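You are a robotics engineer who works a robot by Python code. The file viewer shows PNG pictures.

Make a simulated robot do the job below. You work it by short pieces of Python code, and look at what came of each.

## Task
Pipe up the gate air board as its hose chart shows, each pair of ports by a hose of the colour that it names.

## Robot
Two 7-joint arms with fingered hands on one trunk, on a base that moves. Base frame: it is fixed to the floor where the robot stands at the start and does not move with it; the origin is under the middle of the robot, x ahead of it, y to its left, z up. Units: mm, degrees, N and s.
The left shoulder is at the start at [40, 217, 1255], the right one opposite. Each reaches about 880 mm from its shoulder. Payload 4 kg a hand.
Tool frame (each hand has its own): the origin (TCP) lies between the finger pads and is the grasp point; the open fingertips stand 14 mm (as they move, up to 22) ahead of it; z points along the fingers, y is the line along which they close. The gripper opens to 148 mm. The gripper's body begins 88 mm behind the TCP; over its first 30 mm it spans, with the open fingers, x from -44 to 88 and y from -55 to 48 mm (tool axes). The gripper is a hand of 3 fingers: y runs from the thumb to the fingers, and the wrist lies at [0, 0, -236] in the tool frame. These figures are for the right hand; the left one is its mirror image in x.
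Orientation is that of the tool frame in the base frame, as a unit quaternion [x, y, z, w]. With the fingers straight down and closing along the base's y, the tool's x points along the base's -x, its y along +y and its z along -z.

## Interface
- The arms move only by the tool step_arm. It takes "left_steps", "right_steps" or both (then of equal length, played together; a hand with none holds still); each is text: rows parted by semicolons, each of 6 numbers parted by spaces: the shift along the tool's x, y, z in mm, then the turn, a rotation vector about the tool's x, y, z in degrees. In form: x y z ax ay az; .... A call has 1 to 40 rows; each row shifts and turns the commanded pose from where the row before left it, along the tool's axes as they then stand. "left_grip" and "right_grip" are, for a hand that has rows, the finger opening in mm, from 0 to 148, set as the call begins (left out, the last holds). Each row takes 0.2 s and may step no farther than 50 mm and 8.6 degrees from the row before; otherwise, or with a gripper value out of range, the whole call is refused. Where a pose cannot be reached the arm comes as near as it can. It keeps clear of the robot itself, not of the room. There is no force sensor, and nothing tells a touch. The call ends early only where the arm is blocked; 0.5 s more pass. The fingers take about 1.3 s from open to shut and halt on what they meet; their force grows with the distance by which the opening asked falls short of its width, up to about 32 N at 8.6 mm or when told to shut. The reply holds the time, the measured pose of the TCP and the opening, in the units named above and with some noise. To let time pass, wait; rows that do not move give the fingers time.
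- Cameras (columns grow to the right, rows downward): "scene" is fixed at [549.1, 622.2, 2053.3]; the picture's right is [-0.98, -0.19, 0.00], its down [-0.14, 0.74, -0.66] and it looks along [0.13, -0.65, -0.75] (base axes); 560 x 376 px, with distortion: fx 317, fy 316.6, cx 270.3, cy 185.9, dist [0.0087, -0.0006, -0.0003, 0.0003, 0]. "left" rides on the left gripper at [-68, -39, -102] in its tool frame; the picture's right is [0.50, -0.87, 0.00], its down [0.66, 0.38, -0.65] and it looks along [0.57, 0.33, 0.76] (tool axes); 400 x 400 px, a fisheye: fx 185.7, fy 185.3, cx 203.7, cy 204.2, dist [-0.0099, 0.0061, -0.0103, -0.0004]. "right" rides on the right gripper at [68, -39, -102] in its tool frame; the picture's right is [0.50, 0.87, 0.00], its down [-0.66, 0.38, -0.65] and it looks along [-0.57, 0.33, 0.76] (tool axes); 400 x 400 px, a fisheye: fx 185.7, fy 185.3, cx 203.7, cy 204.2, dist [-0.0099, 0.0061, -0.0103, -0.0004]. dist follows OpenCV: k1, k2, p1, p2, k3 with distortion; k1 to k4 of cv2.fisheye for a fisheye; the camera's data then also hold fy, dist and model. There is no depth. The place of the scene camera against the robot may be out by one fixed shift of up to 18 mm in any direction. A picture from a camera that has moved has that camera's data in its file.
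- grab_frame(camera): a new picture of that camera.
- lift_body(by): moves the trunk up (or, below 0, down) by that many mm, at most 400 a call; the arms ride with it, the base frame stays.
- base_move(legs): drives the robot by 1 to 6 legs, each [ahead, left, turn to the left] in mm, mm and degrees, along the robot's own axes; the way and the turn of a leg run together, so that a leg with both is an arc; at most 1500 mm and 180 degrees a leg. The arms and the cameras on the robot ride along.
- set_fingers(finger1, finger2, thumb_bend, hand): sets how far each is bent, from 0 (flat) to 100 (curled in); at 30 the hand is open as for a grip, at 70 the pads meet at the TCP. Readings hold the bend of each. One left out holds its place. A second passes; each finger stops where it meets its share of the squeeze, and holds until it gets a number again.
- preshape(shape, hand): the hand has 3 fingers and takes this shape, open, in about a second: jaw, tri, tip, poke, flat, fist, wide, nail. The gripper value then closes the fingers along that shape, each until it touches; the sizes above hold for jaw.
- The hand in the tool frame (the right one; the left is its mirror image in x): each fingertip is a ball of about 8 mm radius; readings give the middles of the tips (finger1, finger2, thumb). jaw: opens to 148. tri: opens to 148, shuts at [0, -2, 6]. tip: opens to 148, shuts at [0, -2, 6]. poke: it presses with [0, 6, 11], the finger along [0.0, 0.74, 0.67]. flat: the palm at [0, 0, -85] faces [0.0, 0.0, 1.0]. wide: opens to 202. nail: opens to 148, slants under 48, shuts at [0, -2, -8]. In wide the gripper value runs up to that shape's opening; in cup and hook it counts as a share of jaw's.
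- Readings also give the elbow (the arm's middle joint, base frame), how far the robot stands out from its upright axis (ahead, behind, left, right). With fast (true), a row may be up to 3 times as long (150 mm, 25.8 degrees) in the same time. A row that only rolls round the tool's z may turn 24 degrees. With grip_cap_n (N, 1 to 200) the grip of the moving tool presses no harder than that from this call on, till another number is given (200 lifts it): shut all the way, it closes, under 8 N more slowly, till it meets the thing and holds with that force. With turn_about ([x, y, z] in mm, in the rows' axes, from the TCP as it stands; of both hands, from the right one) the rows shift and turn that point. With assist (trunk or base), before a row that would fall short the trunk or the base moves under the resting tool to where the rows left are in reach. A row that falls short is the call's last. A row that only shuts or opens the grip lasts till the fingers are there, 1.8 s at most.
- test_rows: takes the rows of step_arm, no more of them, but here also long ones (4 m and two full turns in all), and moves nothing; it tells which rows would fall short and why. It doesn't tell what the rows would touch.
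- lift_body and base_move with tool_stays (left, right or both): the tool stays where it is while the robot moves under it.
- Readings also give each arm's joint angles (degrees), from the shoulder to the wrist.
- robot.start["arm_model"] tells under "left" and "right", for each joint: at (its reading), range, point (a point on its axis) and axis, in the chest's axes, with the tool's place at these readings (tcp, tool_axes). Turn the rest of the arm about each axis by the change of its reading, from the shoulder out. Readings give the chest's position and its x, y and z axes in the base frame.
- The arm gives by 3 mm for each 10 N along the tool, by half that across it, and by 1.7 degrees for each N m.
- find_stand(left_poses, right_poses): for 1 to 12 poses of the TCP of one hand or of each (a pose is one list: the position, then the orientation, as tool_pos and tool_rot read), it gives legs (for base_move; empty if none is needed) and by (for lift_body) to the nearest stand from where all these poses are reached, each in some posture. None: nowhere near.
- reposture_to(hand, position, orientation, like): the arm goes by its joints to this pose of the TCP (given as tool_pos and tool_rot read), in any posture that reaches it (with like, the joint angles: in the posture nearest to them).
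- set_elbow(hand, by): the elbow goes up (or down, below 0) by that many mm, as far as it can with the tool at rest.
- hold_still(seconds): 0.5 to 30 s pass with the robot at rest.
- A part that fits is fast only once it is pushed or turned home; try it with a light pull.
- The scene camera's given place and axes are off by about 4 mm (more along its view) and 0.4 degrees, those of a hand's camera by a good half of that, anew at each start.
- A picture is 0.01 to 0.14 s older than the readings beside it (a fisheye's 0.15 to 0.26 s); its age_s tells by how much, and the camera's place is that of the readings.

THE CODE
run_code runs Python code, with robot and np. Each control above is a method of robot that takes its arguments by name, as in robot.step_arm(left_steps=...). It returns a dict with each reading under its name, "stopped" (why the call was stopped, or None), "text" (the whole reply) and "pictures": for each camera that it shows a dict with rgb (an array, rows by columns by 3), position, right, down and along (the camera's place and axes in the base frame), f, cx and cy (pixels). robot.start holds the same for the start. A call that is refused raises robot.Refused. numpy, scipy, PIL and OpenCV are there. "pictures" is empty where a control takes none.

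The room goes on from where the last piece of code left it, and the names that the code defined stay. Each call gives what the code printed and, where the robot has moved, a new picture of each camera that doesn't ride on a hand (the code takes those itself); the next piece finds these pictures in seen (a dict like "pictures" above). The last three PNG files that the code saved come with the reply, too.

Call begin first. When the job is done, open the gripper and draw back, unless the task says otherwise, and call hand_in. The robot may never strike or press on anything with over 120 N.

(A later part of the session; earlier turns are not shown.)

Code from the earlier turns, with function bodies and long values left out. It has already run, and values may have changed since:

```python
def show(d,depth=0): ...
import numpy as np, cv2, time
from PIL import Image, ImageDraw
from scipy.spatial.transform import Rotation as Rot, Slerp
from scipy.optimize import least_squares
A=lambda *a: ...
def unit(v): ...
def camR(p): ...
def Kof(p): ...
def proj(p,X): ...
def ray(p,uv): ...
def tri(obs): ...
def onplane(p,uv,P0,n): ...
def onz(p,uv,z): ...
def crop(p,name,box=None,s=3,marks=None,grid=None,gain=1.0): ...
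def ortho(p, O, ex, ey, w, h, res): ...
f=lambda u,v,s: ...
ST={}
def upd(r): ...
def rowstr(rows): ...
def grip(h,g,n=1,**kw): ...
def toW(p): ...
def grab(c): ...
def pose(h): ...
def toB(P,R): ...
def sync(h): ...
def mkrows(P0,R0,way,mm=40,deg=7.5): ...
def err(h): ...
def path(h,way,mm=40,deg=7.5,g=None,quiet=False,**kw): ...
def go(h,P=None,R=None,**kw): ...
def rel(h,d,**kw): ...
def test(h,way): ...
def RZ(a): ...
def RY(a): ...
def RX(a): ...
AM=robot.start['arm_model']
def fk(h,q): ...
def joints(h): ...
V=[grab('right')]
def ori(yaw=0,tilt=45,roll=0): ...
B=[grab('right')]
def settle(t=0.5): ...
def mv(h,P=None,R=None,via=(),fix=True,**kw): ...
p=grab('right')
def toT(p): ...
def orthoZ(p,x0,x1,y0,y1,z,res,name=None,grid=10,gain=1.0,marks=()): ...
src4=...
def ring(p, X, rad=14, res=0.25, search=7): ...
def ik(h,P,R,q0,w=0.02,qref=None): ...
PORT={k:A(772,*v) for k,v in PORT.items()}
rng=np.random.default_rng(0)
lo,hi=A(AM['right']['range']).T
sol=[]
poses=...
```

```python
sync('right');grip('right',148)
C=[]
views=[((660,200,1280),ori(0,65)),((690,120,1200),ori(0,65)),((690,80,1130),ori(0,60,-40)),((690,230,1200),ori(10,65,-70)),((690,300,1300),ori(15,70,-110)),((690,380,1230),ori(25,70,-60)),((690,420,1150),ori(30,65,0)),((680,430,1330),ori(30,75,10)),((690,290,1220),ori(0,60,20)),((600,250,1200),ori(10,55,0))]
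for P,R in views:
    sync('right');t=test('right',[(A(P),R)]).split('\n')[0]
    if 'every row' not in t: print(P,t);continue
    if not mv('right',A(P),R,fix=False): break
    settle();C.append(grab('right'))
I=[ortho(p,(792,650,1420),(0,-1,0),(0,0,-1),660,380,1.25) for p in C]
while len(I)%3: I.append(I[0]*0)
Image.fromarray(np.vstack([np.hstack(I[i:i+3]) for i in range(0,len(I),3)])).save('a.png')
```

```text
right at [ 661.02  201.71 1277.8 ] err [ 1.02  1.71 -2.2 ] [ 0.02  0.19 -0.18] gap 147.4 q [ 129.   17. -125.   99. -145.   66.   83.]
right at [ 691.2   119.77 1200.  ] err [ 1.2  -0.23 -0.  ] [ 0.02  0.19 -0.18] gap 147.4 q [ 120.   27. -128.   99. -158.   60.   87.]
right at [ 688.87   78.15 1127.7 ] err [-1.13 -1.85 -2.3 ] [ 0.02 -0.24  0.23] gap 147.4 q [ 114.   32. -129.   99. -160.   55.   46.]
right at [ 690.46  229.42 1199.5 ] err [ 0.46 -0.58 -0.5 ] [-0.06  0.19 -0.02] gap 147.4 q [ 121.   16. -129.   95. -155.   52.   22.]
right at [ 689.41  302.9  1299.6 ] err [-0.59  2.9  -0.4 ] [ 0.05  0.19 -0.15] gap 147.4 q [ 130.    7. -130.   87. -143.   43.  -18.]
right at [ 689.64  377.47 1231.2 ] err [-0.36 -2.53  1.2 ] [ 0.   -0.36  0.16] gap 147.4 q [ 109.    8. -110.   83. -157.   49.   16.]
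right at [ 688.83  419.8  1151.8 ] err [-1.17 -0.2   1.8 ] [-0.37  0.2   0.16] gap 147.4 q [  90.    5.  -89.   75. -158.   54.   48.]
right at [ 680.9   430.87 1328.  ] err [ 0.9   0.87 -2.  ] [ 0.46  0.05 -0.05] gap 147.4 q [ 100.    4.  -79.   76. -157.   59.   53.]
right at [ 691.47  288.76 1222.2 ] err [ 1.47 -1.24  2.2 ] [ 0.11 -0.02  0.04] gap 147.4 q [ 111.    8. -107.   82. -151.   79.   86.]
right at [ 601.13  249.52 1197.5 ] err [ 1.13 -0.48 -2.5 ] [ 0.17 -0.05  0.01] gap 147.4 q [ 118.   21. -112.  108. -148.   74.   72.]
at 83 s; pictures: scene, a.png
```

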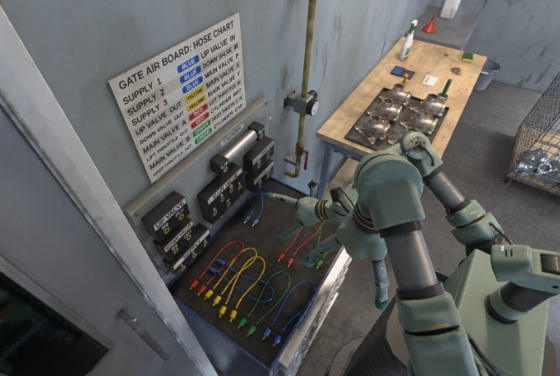

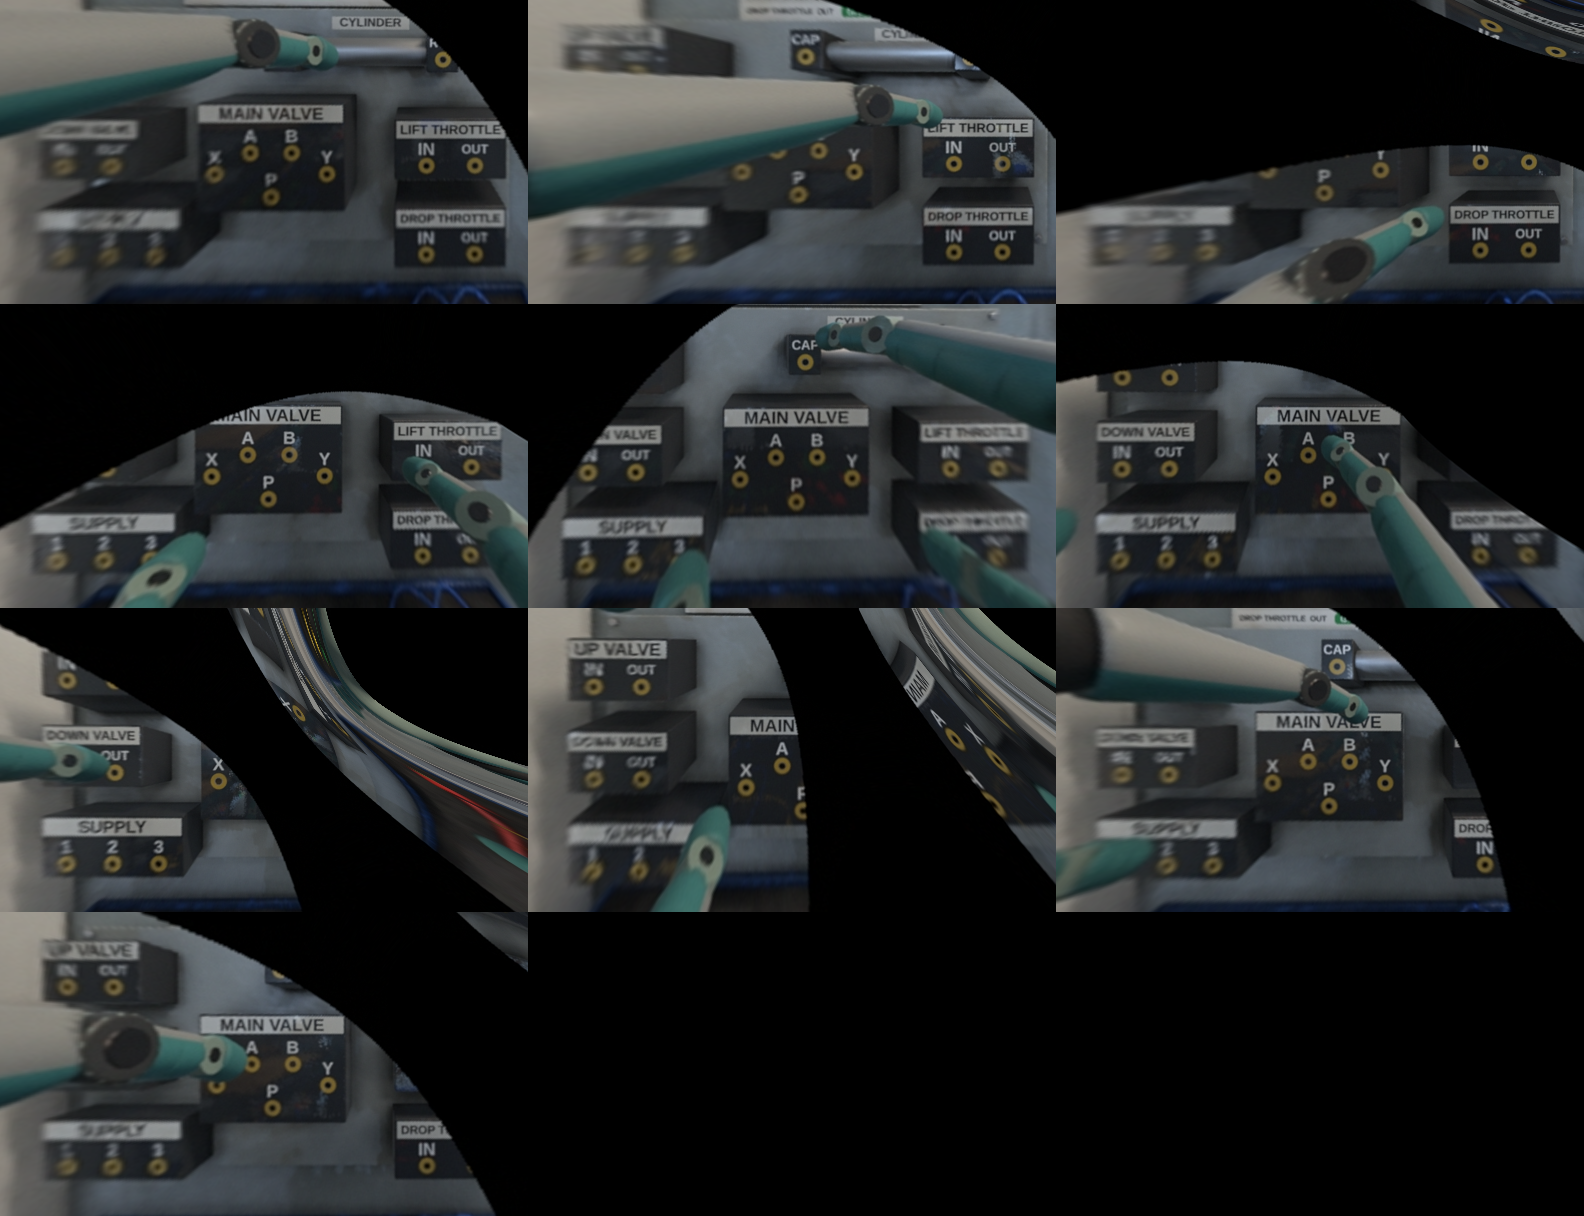

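```python
PORT={'S1':(570,1101),'S2':(511,1101),'S3':(453,1101),'DRI':(118,1103),'DRO':(57,1103),'P':(311,1175),'X':(380,1203),'Y':(242,1203),
'DNI':(568,1214),'DNO':(508,1214),'LI':(118,1214),'LO':(57,1214),'A':(337,1229),'B':(286,1229),'UI':(568,1327),'UO':(508,1327),'CAP':(301,1348),'ROD':(97,1348)}
PORT={k:A(792,*v) for k,v in PORT.items()}
def offaxis(p,X): return np.degrees(np.arccos(unit(A(X)-p['position'])@unit(p['along'])))
def portobs(p,thr=0.8,search=8,maxd=450):
    o={}
    for k,X in PORT.items():
        if offaxis(p,X)>58 or np.linalg.norm(X-p['position'])>maxd: continue
        uv,c,Y=ring(p,X,search=search)
        if c>thr: o[k]=uv
    return o
views=C+B[:3]+[p]+V[:2]
OB=[portobs(v) for v in views]
print([len(o) for o in OB])
names=list(PORT)
def adj(p,m,mode):
    q=dict(p);P,R=p['pose'];M=camR(p)
    pos=p['position'] if mode==0 else P+R.apply([68,-39,-102])
    q['position']=pos+R.apply(m[:3]);M=(R*Rot.from_rotvec(m[3:6],degrees=True)*R.inv()).as_matrix()@M
    q['right'],q['down'],q['along']=M.T;return q
for mode in (0,1):
    def fn(x):
        X=dict(zip(names,x[6:].reshape(-1,3)));r=[]
        for v,o in zip(views,OB):
            if o: r.append((proj(adj(v,x[:6],mode),[X[k] for k in o])-A(list(o.values()))).ravel())
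        return np.concatenate(r)
    s=least_squares(fn,np.r_[np.zeros(6),A([PORT[k] for k in names]).ravel()],loss='soft_l1',f_scale=0.5)
    print(mode,s.x[:6],np.sqrt(np.mean(s.fun**2)));print(dict(zip(names,s.x[6:].reshape(-1,3).round(1).tolist())))
```

```text
[9, 8, 5, 8, 8, 8, 5, 5, 8, 6, 9, 8, 4, 5, 4, 2]
0 [-4.04  1.08  1.82 -0.09 -0.17 -0.37] 0.4036866700591008
{'S1': [793.7, 578.1, 1094.1], 'S2': [786.0, 507.4, 1102.6], 'S3': [788.0, 453.1, 1101.3], 'DRI': [791.1, 122.0, 1103.3], 'DRO': [792.4, 62.0, 1103.1], 'P': [787.7, 312.2, 1175.3], 'X': [786.1, 379.9, 1203.2], 'Y': [788.8, 244.3, 1203.2], 'DNI': [791.9, 569.2, 1207.8], 'DNO': [785.1, 504.1, 1212.8], 'LI': [790.9, 122.3, 1213.5], 'LO': [791.7, 61.9, 1213.7], 'A': [786.2, 336.6, 1229.3], 'B': [788.2, 287.6, 1229.1], 'UI': [786.1, 565.8, 1322.0], 'UO': [785.1, 506.7, 1322.5], 'CAP': [788.0, 302.4, 1345.0], 'ROD': [791.9, 102.9, 1344.9]}
1 [-3.74 -0.23  1.94 -0.34 -0.13 -0.2 ] 0.4574350130105605
{'S1': [782.2, 557.2, 1107.2], 'S2': [785.7, 507.3, 1104.6], 'S3': [787.2, 452.8, 1103.4], 'DRI': [789.2, 122.0, 1104.9], 'DRO': [790.5, 62.3, 1104.6], 'P': [787.4, 312.1, 1176.4], 'X': [786.7, 379.9, 1205.0], 'Y': [788.1, 244.0, 1204.3], 'DNI': [787.8, 563.4, 1212.7], 'DNO': [785.7, 504.4, 1214.8], 'LI': [790.5, 122.6, 1214.5], 'LO': [790.0, 62.3, 1215.3], 'A': [787.9, 337.2, 1230.0], 'B': [788.6, 287.5, 1230.1], 'UI': [793.6, 574.4, 1322.5], 'UO': [790.7, 511.2, 1323.6], 'CAP': [788.7, 302.7, 1346.0], 'ROD': [791.8, 102.8, 1345.2]}
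at 83 s; pictures: none, as the robot has not moved
```

```python
PORT=dict(zip(names,s.x[6:].reshape(-1,3)))
for k,v in {'S1':(784,568,1103),'DNI':(784,565,1213),'UI':(784,565,1323),'UO':(785,505,1323)}.items(): PORT[k]=A(v)
mv('right',A(560,60,1250),ori(10,50))
CL=[]
def oriL(yaw=0,tilt=45,roll=0): return ori(yaw,tilt,roll)
sync('left');print(test('left',[(A(480,500,1400),ori(0,0)),(A(660,480,1300),ori(0,65))]))
```

```text
right at [ 559.91   61.05 1248.6 ] err [-0.09  1.05 -1.4 ] [-0.28  0.15 -0.25] gap 147.4 q [ 130.   50. -114.  116. -128.   68.   46.]
every row is in reach
left fingertips at the last pose, as now bent (base frame): [[812.0, 251.0, 1261.0], [755.0, 121.0, 1261.0], [831.0, 166.0, 1372.0]]
at 87 s; pictures: scene
```

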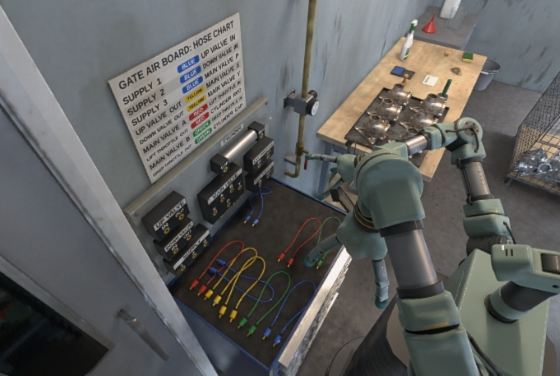

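```python
mv('left',A(660,480,1300),ori(0,65),via=[(A(480,500,1400),ori(0,0))],fix=False)
settle();CL.append(grab('left'))
for P,R in [((680,500,1200),ori(0,60)),((680,520,1150),ori(0,60,40)),((680,480,1280),ori(-10,70,80)),((680,400,1330),ori(-15,70,110)),((680,330,1230),ori(-25,65,60)),((680,300,1170),ori(-25,65,0)),((680,380,1330),ori(-10,70,-15)),((600,420,1200),ori(-10,55,0))]:
    sync('left');t=test('left',[(A(P),R)]).split('\n')[0]
    if 'every row' not in t: print(P,t);continue
    if not mv('left',A(P),R,fix=False): break
    settle();CL.append(grab('left'))
VW=C+B[:3]+[p]+V[:2]+CL
OB=[portobs(v,thr=0.78) for v in VW]
print([len(o) for o in OB])
```

```text
left at [ 656.47  482.3  1297.5 ] err [-3.53  2.3  -2.5 ] [0.18 0.32 0.16] gap 148.1 q [ 106.   41.  -85.  103. -159.   87.   42.]
left at [ 680.34  498.67 1199.5 ] err [ 0.34 -1.33 -0.5 ] [-0.25 -0.33 -0.16] gap 148.1 q [  95.   42.  -86.  100. -161.   79.   44.]
left at [ 681.82  520.   1152.2 ] err [ 1.82 -0.    2.2 ] [ 0.26  0.29 -0.15] gap 148.1 q [  97.   44.  -98.  100. -161.   69.   16.]
left at [ 680.14  481.17 1280.8 ] err [0.14 1.17 0.8 ] [-0.18 -0.29  0.07] gap 148.1 q [ 114.   44. -106.  102. -154.   55.  -20.]
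left at [ 679.02  398.59 1331.6 ] err [-0.98 -1.41  1.6 ] [0.18 0.16 0.01] gap 148.1 q [ 125.   32. -114.   96. -142.   49.  -46.]
left at [ 680.77  328.79 1224.6 ] err [ 0.77 -1.21 -5.4 ] [ 0.12 -0.3   0.28] gap 148.1
left at [ 680.77  328.79 1224.6 ] err [ 0.77 -1.21 -5.4 ] [ 0.12 -0.3   0.28] gap 148.1 q [ 103.   30.  -98.   96. -149.   52.   -8.]
left at [ 680.06  297.56 1171.4 ] err [ 0.06 -2.44  1.4 ] [-0.24 -0.17 -0.24] gap 148.1 q [  84.   26.  -78.   95. -162.   63.   39.]
left at [ 681.2   381.89 1334.2 ] err [1.2  1.89 4.2 ] [0.28 0.   0.02] gap 148.1 q [ 100.   30.  -75.   96. -162.   83.   52.]
left at [ 598.39  421.46 1198.2 ] err [-1.61  1.46 -1.8 ] [-0.41  0.   -0.25] gap 148.1 q [  96.   41.  -83.  115. -158.   88.   43.]
[9, 8, 4, 9, 10, 9, 4, 5, 8, 7, 9, 9, 6, 5, 4, 2, 12, 9, 7, 9, 12, 10, 7, 9, 7]
at 110 s; pictures: scene
```

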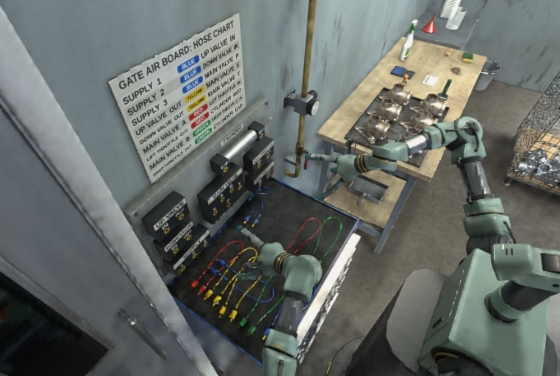

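```python
NOM={'right':A(68,-39,-102),'left':A(-68,-39,-102)}
for v in VW: v.setdefault('cam','right')
def adj(p,m,mode,d=None):
    q=dict(p);P,R=p['pose'];M=camR(p)
    pos=p['position']*(1-mode)+mode*(P+R.apply(NOM[p['cam']]))
    q['position']=pos+R.apply(m[:3]);M=(R*Rot.from_rotvec(m[3:6],degrees=True)*R.inv()).as_matrix()@M
    if d is not None: q['position']=q['position']+d[:3];M=Rot.from_rotvec(d[3:],degrees=True).as_matrix()@M
    q['right'],q['down'],q['along']=M.T;return q
nv=len(VW)
for mode in (0,1,0.5):
    def fn(x):
        X=x[12:66].reshape(-1,3);Xd=dict(zip(names,X));D=x[66:].reshape(-1,6);r=[]
        for v,o,d in zip(VW,OB,D):
            if o: r.append((proj(adj(v,x[:6] if v['cam']=='right' else x[6:12],mode,d),[Xd[k] for k in o])-A(list(o.values()))).ravel()/0.2)
        r.append((D/A(1,1,1,.15,.15,.15)).ravel())
        return np.concatenate(r)
    s=least_squares(fn,np.r_[np.zeros(12),A([PORT[k] for k in names]).ravel(),np.zeros(6*nv)],loss='soft_l1',f_scale=2,max_nfev=25)
    D=s.x[66:].reshape(-1,6)
    print(mode,s.cost,s.x[:6],s.x[6:12],'px',np.sqrt(np.mean(s.fun[:-6*nv]**2))*.2,'D',D.std(0))
print(dict(zip(names,s.x[12:66].reshape(-1,3).round(1).tolist())))
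for v in VW[:3]+VW[-3:]:
    q=toT(v);print(q['position'],np.round(camR(q).ravel(),4).tolist())
```

```text
0 63.28321000963062 [-3.85  0.33  1.09 -0.21 -0.18 -0.25] [ 2.75  0.84  0.45 -0.15  0.   -0.11] px 0.10071211670263985 D [0.71 0.61 0.62 0.06 0.05 0.04]
1 62.106640996543376 [-3.62 -0.27  0.5  -0.24 -0.15 -0.23] [ 2.1  -0.17 -0.04 -0.13 -0.01 -0.11] px 0.10114996032608788 D [0.61 0.62 0.62 0.05 0.05 0.04]
0.5 58.118253892702505 [-3.72  0.02  0.8  -0.22 -0.17 -0.25] [ 2.44  0.34  0.18 -0.14 -0.01 -0.12] px 0.10059067551051404 D [0.53 0.53 0.54 0.05 0.05 0.04]
{'S1': [783.1, 561.4, 1105.9], 'S2': [784.3, 506.9, 1105.3], 'S3': [785.1, 452.1, 1105.3], 'DRI': [789.2, 122.0, 1105.4], 'DRO': [790.2, 62.0, 1105.1], 'P': [786.6, 312.1, 1177.3], 'X': [785.8, 380.0, 1205.3], 'Y': [787.5, 244.1, 1205.2], 'DNI': [783.2, 559.6, 1215.6], 'DNO': [784.2, 503.7, 1215.3], 'LI': [789.0, 122.1, 1215.3], 'LO': [789.8, 62.0, 1215.3], 'A': [786.4, 337.0, 1231.1], 'B': [786.9, 287.1, 1231.2], 'UI': [782.8, 559.8, 1325.2], 'UO': [783.9, 503.9, 1325.2], 'CAP': [786.4, 302.1, 1346.2], 'ROD': [788.9, 102.5, 1346.3]}
[  69.1   -37.95 -101.91] [0.4992, -0.6543, -0.568, 0.8665, 0.3775, 0.3266, 0.0007, -0.6553, 0.7554]
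[  69.43  -38.89 -100.14] [0.4987, -0.6555, -0.5671, 0.8668, 0.3787, 0.3244, 0.0021, -0.6533, 0.7571]
[  68.8   -39.47 -100.5 ] [0.4997, -0.6542, -0.5678, 0.8662, 0.3767, 0.3283, -0.0009, -0.6559, 0.7549]
[ -70.07  -39.83 -101.77] [0.4988, 0.6552, 0.5673, -0.8667, 0.3791, 0.3242, -0.0027, -0.6534, 0.757]
[ -68.81  -37.96 -102.41] [0.4986, 0.6572, 0.5652, -0.8668, 0.3766, 0.3267, 0.0018, -0.6529, 0.7575]
[ -70.21  -39.43 -100.64] [0.5007, 0.6535, 0.5677, -0.8656, 0.3795, 0.3267, -0.0019, -0.655, 0.7556]
at 110 s; pictures: none, as the robot has not moved
```

```python
PORT=dict(zip(names,s.x[12:66].reshape(-1,3).copy()))
MNT={'right':s.x[:6].copy(),'left':s.x[6:12].copy()}
CAMT={}
for h in MNT:
    M=np.mean([camR(toT(v)) for v in VW if v['cam']==h],0);u,_,vt=np.linalg.svd(M);M=Rot.from_rotvec(MNT[h][3:],degrees=True).as_matrix()@u@vt
    CAMT[h]=(NOM[h]+MNT[h][:3],M)
def shot(h,wait=0.5):
    if wait: settle(wait)
    p=grab(h);return adj(p,MNT[h],0.5)
def inT(p):
    q=dict(p);c,M=CAMT[p['cam']];q['position']=c;q['right'],q['down'],q['along']=M.T;return q
Vc=[adj(v,MNT['right'],0.5) for v in V]
for a,b in [((571,480),(676,423)),((518,577),(632,492)),((552,98),(685,168)),((481,231),(635,252))]:
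    print(tri([(Vc[2],f(*a,3)),(Vc[1],f(*b,3))]))
mv('left',A(560,520,1250),ori(-10,50),fix=False)
sync('right');way=[(A(500,150,1150),ori(45,30)),(A(483,215,1040),ori(90,25))]
print(test('right',way))
```

```text
(array([540.59, 280.21, 964.33]), [0.5, 0.3])
(array([578.83, 280.43, 969.35]), [0.2, 0.2])
(array([444.67, 222.81, 971.9 ]), [0.3, 0.2])
(array([484.17, 224.95, 972.7 ]), [0.3, 0.2])
left at [ 561.98  517.38 1248.2 ] err [ 1.98 -2.62 -1.8 ] [-0.02 -0.1  -0.29] gap 148.1 q [ 103.   55.  -79.  117. -140.   89.   29.]
every row is in reach
right fingertips at the last pose, as now bent (base frame): [[579.0, -55.0, 1019.0], [448.0, 1.0, 1019.0], [558.0, 75.0, 1070.0]]
at 112 s; pictures: scene
```

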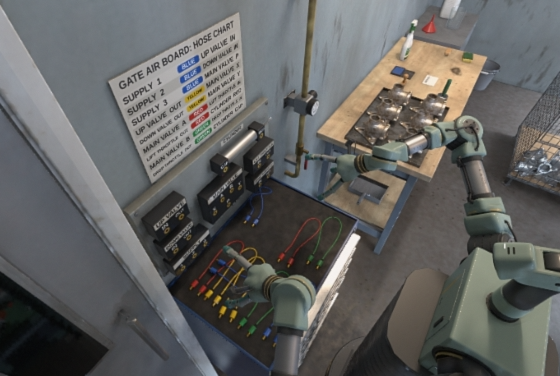

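```python
mv('right',*way[1],via=way[:1],g=70,fix=False)
W=[shot('right')]
mv('right',A(540,215,1020),fix=False);W.append(shot('right'))
mv('right',A(470,190,1010),fix=False);W.append(shot('right'))
I=[np.array(orthoZ(p,420,600,180,320,971,0.3,gain=1.3)) for p in W]
Image.fromarray(np.hstack(I)).save('a.png');crop(W[2],'b.png',s=3,grid=20)
```

```text
right at [ 482.89  214.61 1040.9 ] err [-0.11 -0.39  0.9 ] [-0.09  0.35  0.34] gap 69.9 q [ 104.   33. -111.   98.  -82.   63.  -52.]
right at [ 540.01  214.71 1024.3 ] err [ 0.01 -0.29  4.3 ] [ 0.04 -0.14 -0.02] gap 70.0 q [ 100.   28. -110.   82.  -79.   67.  -64.]
right at [ 470.97  188.46 1005.5 ] err [ 0.97 -1.54 -4.5 ] [ 0.12 -0.42 -0.33] gap 70.0 q [ 101.   37. -113.  102.  -86.   59.  -50.]
at 119 s; pictures: scene, a.png, b.png
```

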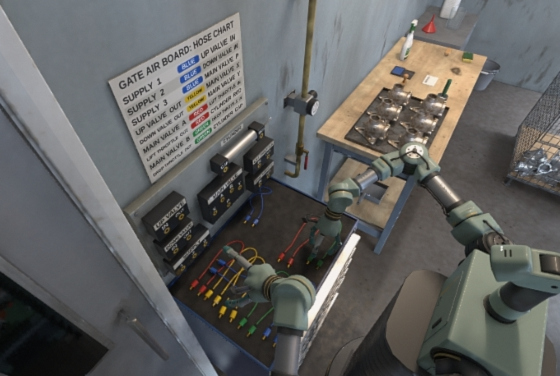

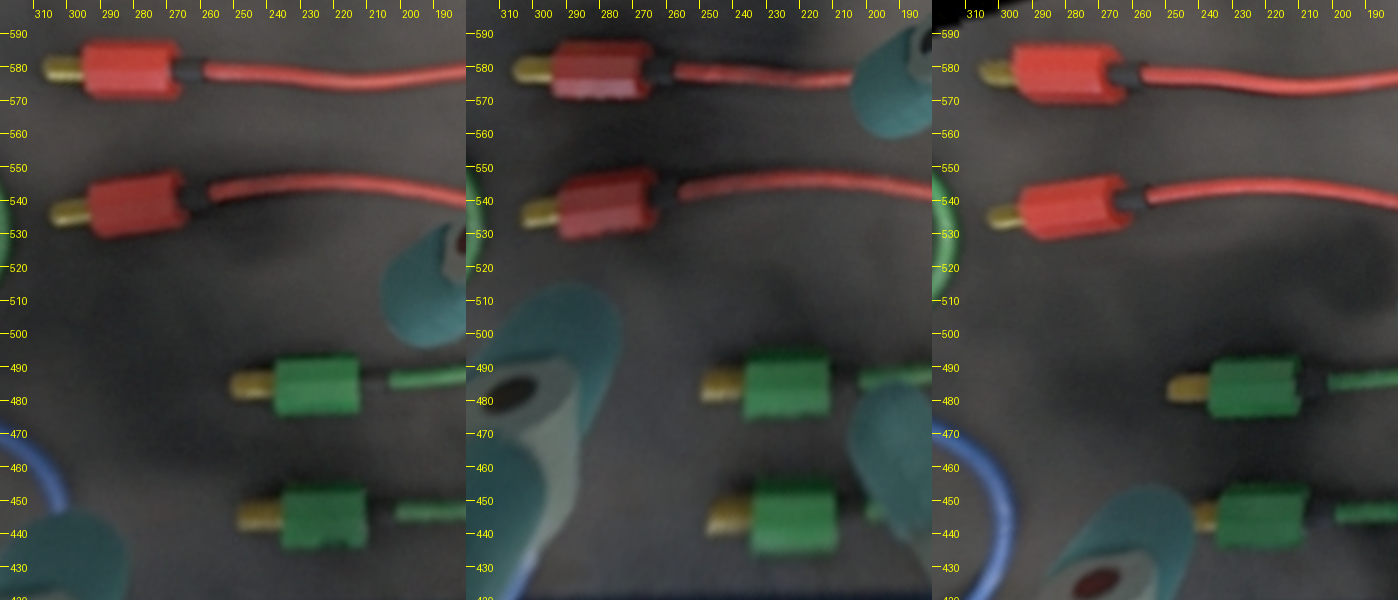

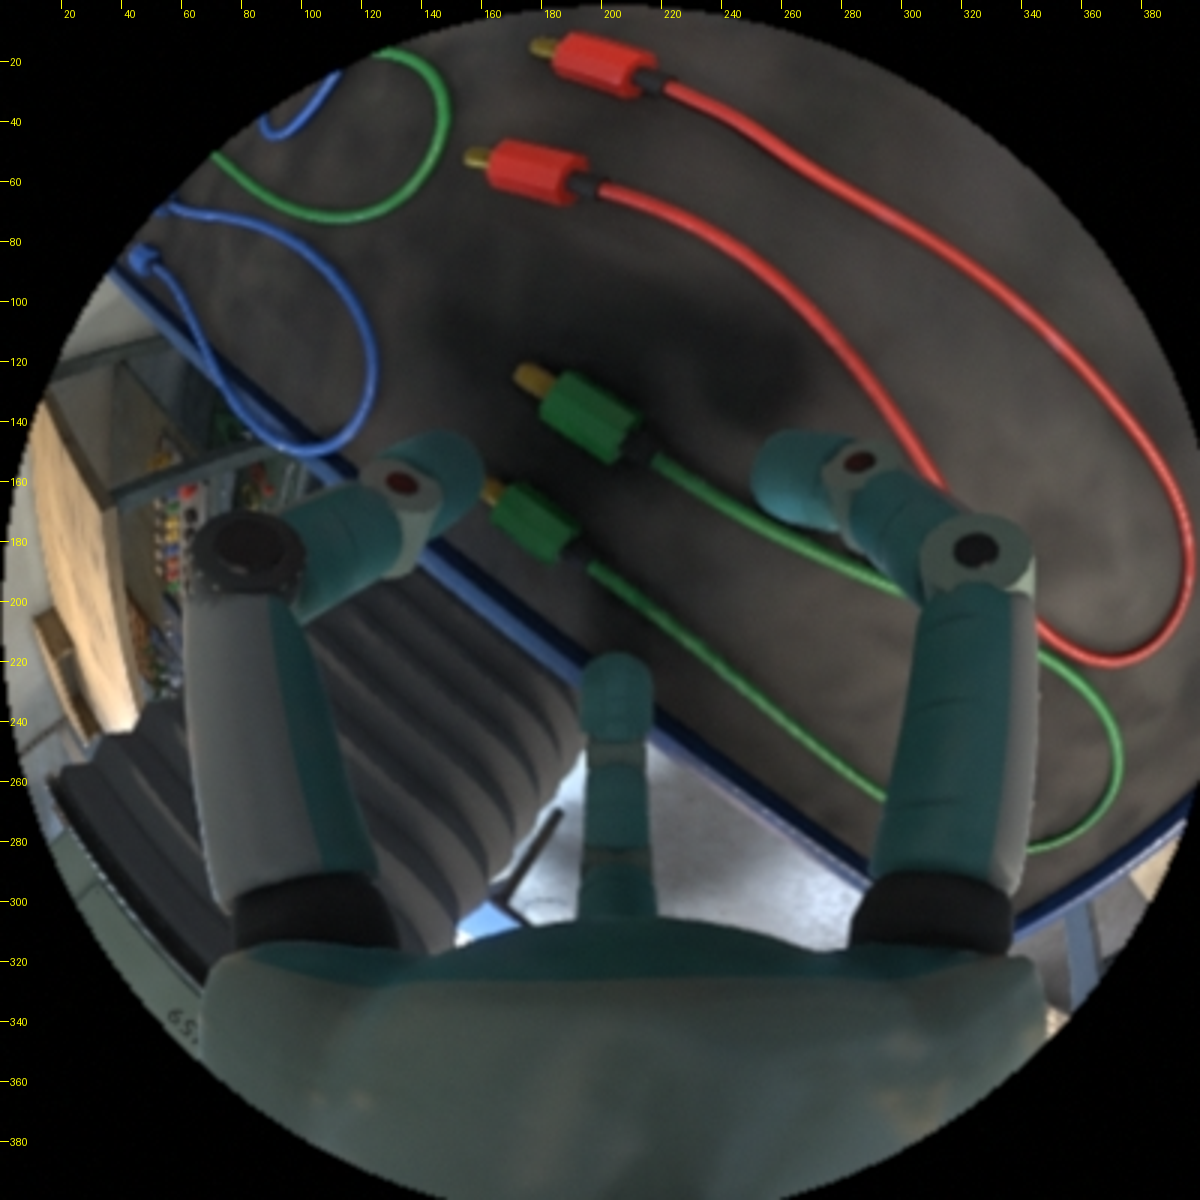

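```python
src5=r'''
def tips(h): return A(ST[h+'_fingertips'])
def tipsW(h):
    P,R=pose(h);return P+R.apply(tips(h))
def nudge(h,d=(0,0,0),rv=(0,0,0),about=None,mm=10,deg=5,**kw):
    # relative step of the commanded pose, in work axes
    P,R=pose(h);dR=Rot.from_rotvec(A(rv),degrees=True)
    c=P if about is None else A(about)
    n=max(1,int(np.ceil(max(np.linalg.norm(d)/mm,np.linalg.norm(rv)/deg))))
    way=[]
    for i in range(1,n+1):
        dR=Rot.from_rotvec(A(rv)*i/n,degrees=True);way.append((c+dR.apply(P-c)+A(d)*i/n,dR*R))
    rows=mkrows(P,R,way,45,8.4)
    r=upd(robot.step_arm(**{h+'_steps':rowstr(rows)},**kw));sync(h)
    return not r.get('stopped')
def avgpose(h,n=2):
    Ps=[];Rs=[]
    for i in range(n):
        settle(0.5);P,R=pose(h);Ps.append(P);Rs.append(R)
    return np.mean(Ps,0),Rot.concatenate(Rs).mean()
def fine(h,P,R,tol=0.6,it=4,say=True):
    for i in range(it):
        p,r=avgpose(h,1);d=A(P)-p;rv=(R*r.inv()).as_rotvec(degrees=True)
        if np.linalg.norm(d)<tol and np.linalg.norm(rv)<0.5: break
        nudge(h,d,rv if np.linalg.norm(rv)>0.3 else (0,0,0))
    if say: print(h,'fine',pose(h)[0],'left',A(P)-pose(h)[0],i)
def fingers(h,f1=None,f2=None,th=None):
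    a={k:float(v) for k,v in(('finger1',f1),('finger2',f2),('thumb_bend',th)) if v is not None}
    r=upd(robot.set_fingers(hand=h,**a));print(h,'bend',ST[h+'_bend'],'tips',ST[h+'_fingertips']);return r
'''
open('lib5.py','w').write(src5); exec(src5)
Rg=ori(92,25);pin=A(484.3,221.5,971);Pg=pin-Rg.apply([0,9.2,6])
mv('right',Pg+A(0,0,30),Rg,g=32);fine('right',Pg+A(0,0,22),Rg);print(tips('right'),tipsW('right'))
for i in range(3):
    nudge('right',(0,0,-5));settle();print(pose('right')[0]-Pg,tipsW('right')[:,2],tips('right').ravel())
p=shot('right');crop(p,'a.png',(130,110,280,260),s=7,grid=10)
```

```text
right at [ 485.84  227.74 1008.4 ] err [ 1.74  0.45 -1.93] [-0.15 -0.27  0.  ] gap 31.2 q [ 101.   30. -112.   97.  -84.   60.  -52.]
right fine [ 484.47  227.37 1004.  ] left [-0.38 -0.08 -1.67] 3
[[ 21.2  12.4   5.9]
 [-20.5  11.8   6.1]
 [  0.1 -24.1   6.4]] [[ 505.95  219.45  993.32]
 [ 464.25  218.57  993.5 ]
 [ 483.7   251.89 1008.49]]
[ 0.65  1.72 18.07] [ 987.68  987.95 1002.88] [ 21.2  12.4   5.9 -20.5  11.8   6.1   0.1 -24.1   6.4]
[-0.02  0.99 13.67] [983.28 983.55 998.48] [ 21.2  12.4   5.9 -20.5  11.8   6.1   0.1 -24.1   6.4]
[0.34 0.93 8.77] [978.38 978.65 993.58] [ 21.2  12.4   5.9 -20.5  11.8   6.1   0.1 -24.1   6.4]
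at 129 s; pictures: scene, a.png
```

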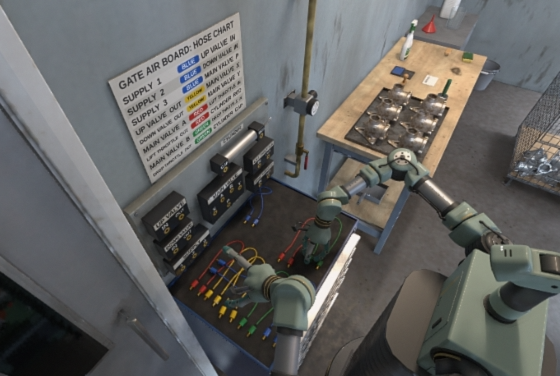

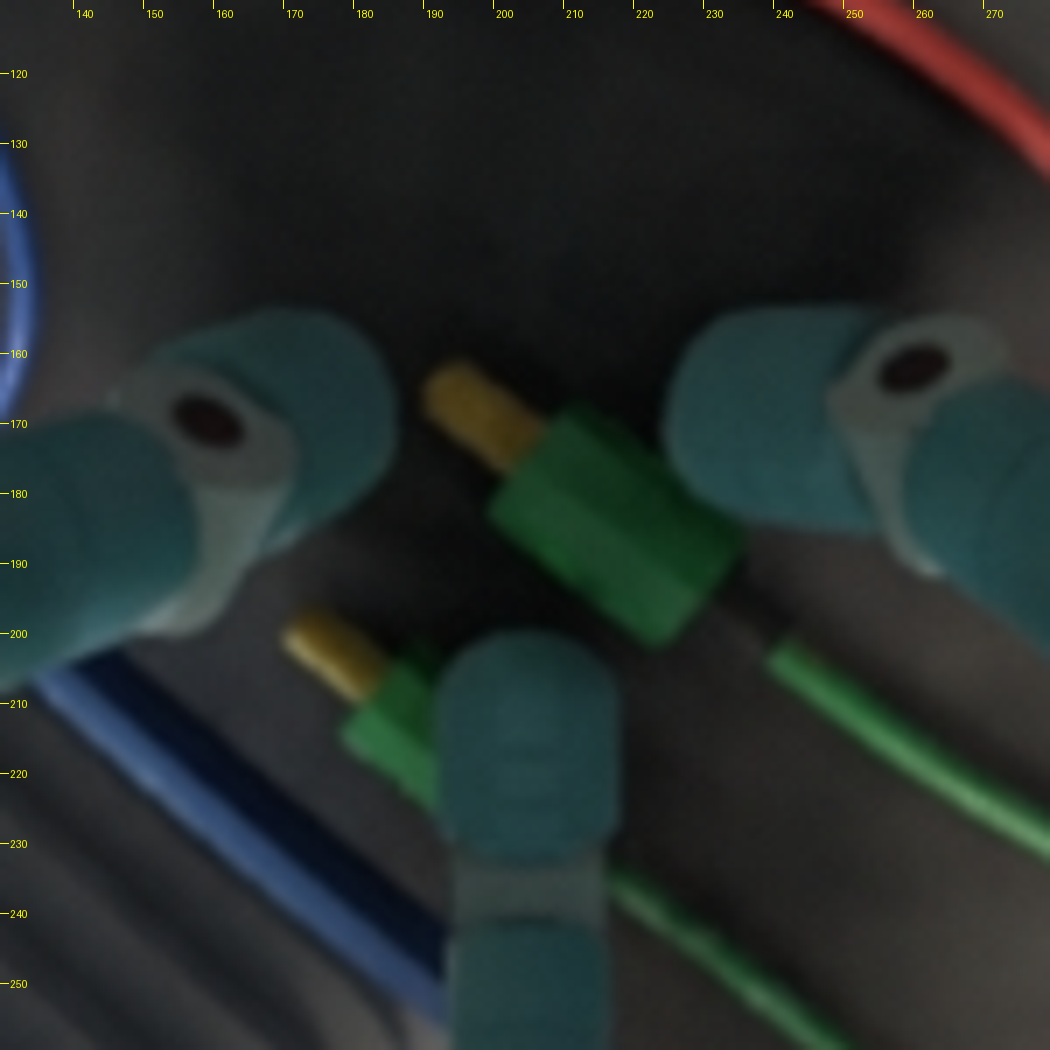

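```python
t0=tips('right')
for i in range(7):
    nudge('right',(0,0,-1.5));P,R=avgpose('right');print(P-Pg,tipsW('right')[:,2],(tips('right')-t0).ravel(),(R*Rg.inv()).as_rotvec(degrees=True))
    if np.abs(tips('right')-t0).max()>0.3: break
p=shot('right');crop(p,'a.png',(130,110,280,260),s=7,grid=10)
```

```text
[0.37 1.49 7.22] [976.78 977.05 991.98] [0. 0. 0. 0. 0. 0. 0. 0. 0.] [0.21 0.27 0.1 ]
[-0.58  1.3   5.87] [975.48 975.75 990.68] [0. 0. 0. 0. 0. 0. 0. 0. 0.] [0.21 0.27 0.1 ]
[0.34 0.17 4.62] [974.28 974.55 989.48] [0. 0. 0. 0. 0. 0. 0. 0. 0.] [0.21 0.27 0.1 ]
[-0.72  0.09  3.92] [973.64 973.81 988.74] [0. 0. 0. 0. 0. 0. 0. 0. 0.] [0.13 0.13 0.07]
[0.76 0.19 1.47] [971.14 971.31 986.24] [0. 0. 0. 0. 0. 0. 0. 0. 0.] [0.13 0.13 0.07]
[ 0.15  0.09 -0.33] [969.34 970.18 984.44] [ 0.   0.   0.  -0.3 -0.3 -0.6  0.   0.   0. ] [0.13 0.13 0.07]
at 139 s; pictures: scene, a.png
```

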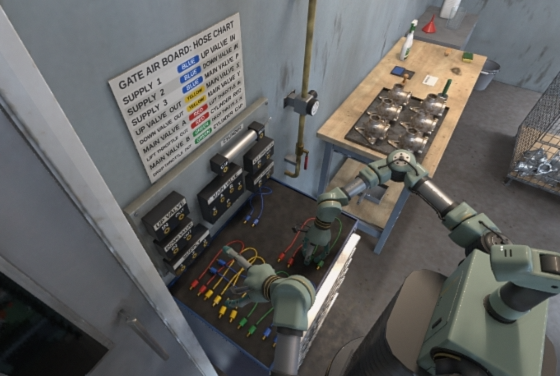

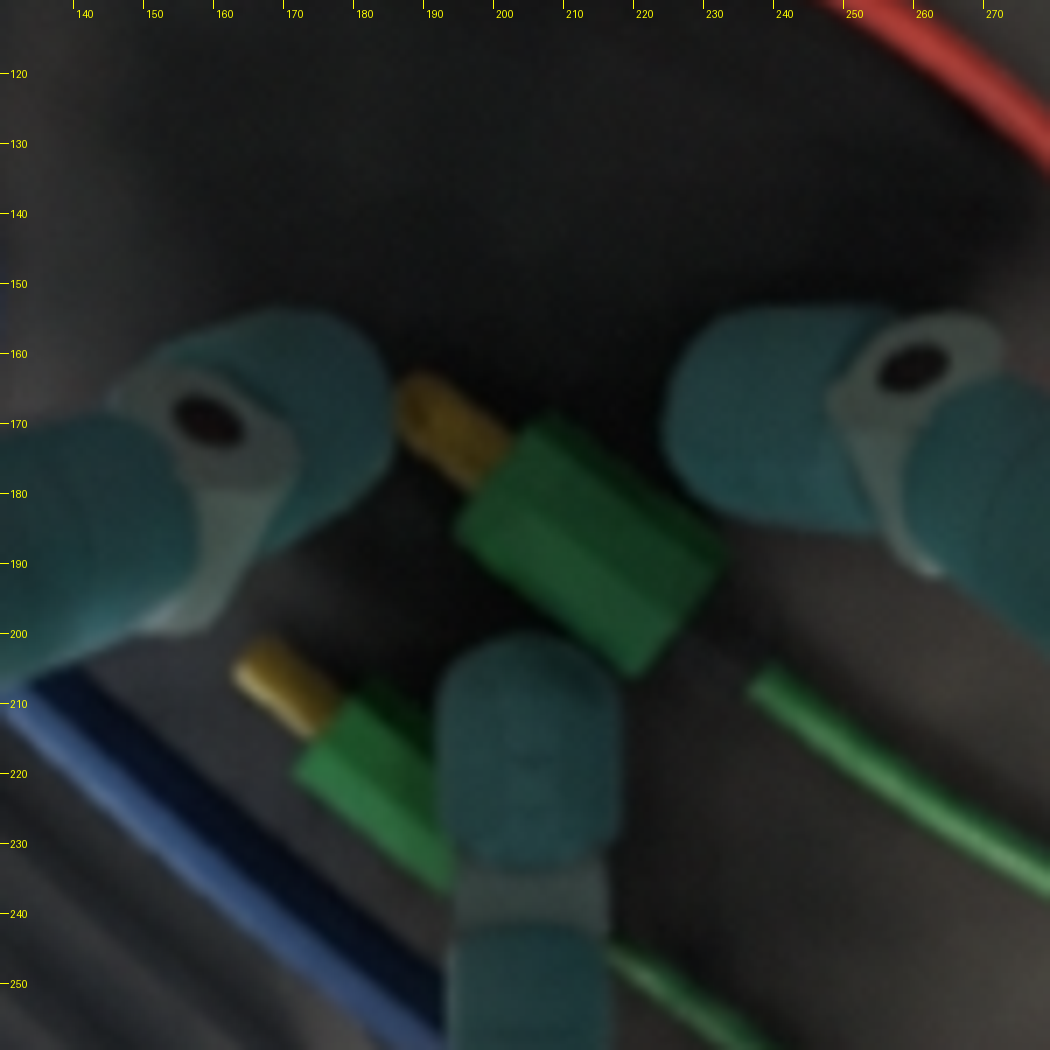

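```python
nudge('right',(0,0,0.5))
r=fingers('right',75,75);print(tipsW('right'))
print([l for l in r['text'].split('\n') if 'right' in l or not '_' in l])
p0=shot('right')
nudge('right',(0,0,30),mm=8);p1=shot('right');print(tips('right'))
Image.fromarray(np.hstack([np.array(crop(p,None,(150,130,270,250),s=6,grid=10,gain=1.3)) for p in (p0,p1)])).save('a.png')
```

```text
right bend [63.0, 71.0, 62.0] tips [[18.1, 7.6, 8.0], [-8.0, 1.0, 3.2], [0.1, -24.1, 6.4]]
[[502.16 223.93 969.44]
 [475.96 226.9  976.72]
 [483.21 251.25 984.48]]
['time: 140.7', 'right_tool_pos: [534.2, 16.8, 980.0]', 'right_tool_rot: [0.959, -0.18, 0.038, -0.215]', 'right_finger_gap: 20.3', 'right_shape: fingers', 'right_bend: [63.0, 71.0, 62.0]', 'right_fingertips: [[18.1, 7.6, 8.0], [-8.0, 1.0, 3.2], [0.1, -24.1, 6.4]]', 'right_joint angles: [97.6, 30.3, -112.9, 95.8, -84.7, 57.4, -52.2]', 'right_elbow: [275.9, -223.0, 1286.5]', 'trunk travel left (down, up): [-425.0, 80.0]', 'robot x, y, heading: [81.8, 271.0, -23.5]', 'stands out: [660.0, 276.0, 567.0, 452.0]', 'chest position: [88.8, 269.6, 1254.2]', 'chest axes: [[0.9181, -0.3964, -0.0047], [0.3964, 0.9181, -0.0006], [0.0046, -0.0013, 1.0]]']
[[ 16.1   4.    6.4]
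 [ -7.6   3.9   3.4]
 [  0.1 -24.1   6.4]]
at 143 s; pictures: scene, a.png
```

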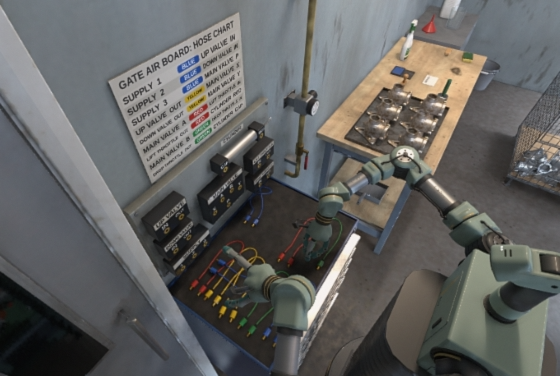

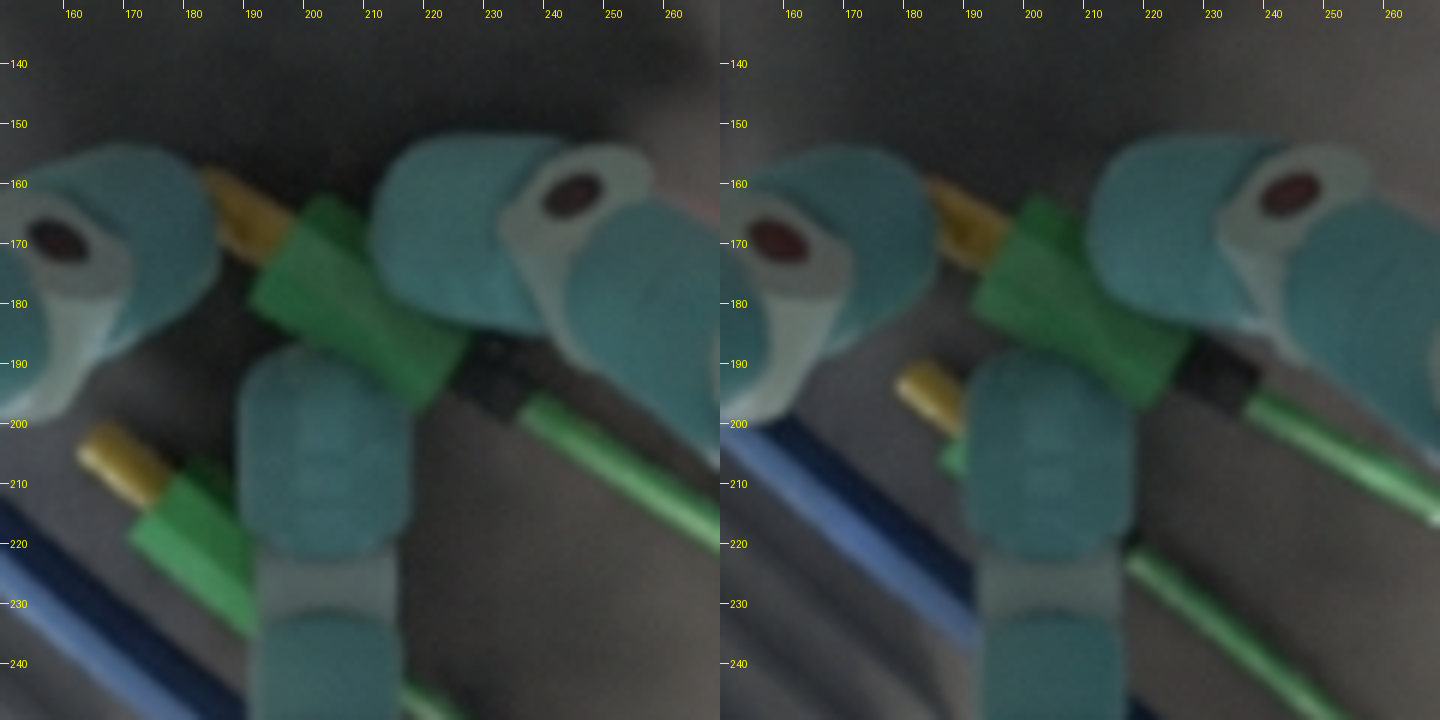

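```python
mv('right',A(590,220,1170),ori(0,25),via=[(A(500,220,1080),ori(80,25))],fix=False,mm=25,deg=5)
sync('left');grip('left',0)
RL=ori(-80,70,60);cam=A(565,360,1215);PL=cam-RL.apply(NOM['left']);print(PL,RL.apply([0,0,1]))
print(test('left',[(PL+A(0,60,0),RL),(PL,RL)]))
p=shot('right');crop(p,'a.png',(150,130,270,250),s=6,grid=10,gain=1.3);print(tips('right'))
```

```text
right at [ 589.49  219.14 1169.8 ] err [-0.51 -0.86 -0.2 ] [ 0.1  -0.08 -0.08] gap 14.7 q [ 123.   15. -119.   86. -100.   75.   46.]
[ 576.77  291.97 1106.45] [ 0.16 -0.93 -0.34]
every row is in reach
left fingertips at the last pose, as now bent (base frame): [[647.0, 32.0, 1108.0], [642.0, 36.0, 1100.0], [638.0, 35.0, 1108.0]]
[[ 14.4   2.1   6.1]
 [ -8.9   6.4   4.2]
 [  0.1 -24.1   6.4]]
at 155 s; pictures: scene, a.png
```

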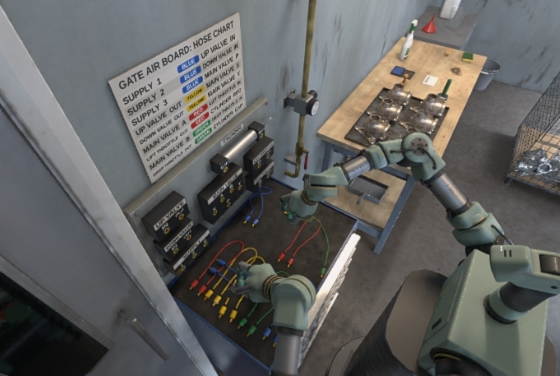

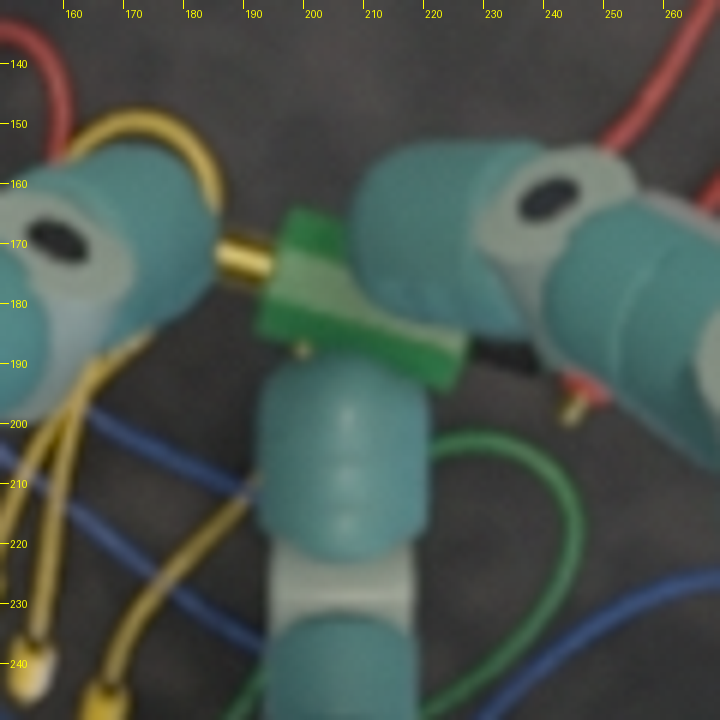

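```python
mv('left',PL,RL,via=[(PL+A(0,80,40),RL)],fix=False)
pl=shot('left');p=shot('right',0)
crop(pl,'a.png',s=3,grid=20,marks=proj(pl,tipsW('right')))
u=proj(pl,pose('right')[0])[0];crop(pl,'b.png',(u[0]-70,u[1]-60,u[0]+70,u[1]+60),s=8,grid=10,marks=proj(pl,tipsW('right')),gain=1.2)
```

```text
left at [ 575.91  292.66 1105.9 ] err [-0.86  0.69 -0.55] [-0.18  0.03  0.36] gap 0.0 q [  71.   35.  -69.   83.  -69.   51. -129.]
at 159 s; pictures: scene, a.png, b.png
```

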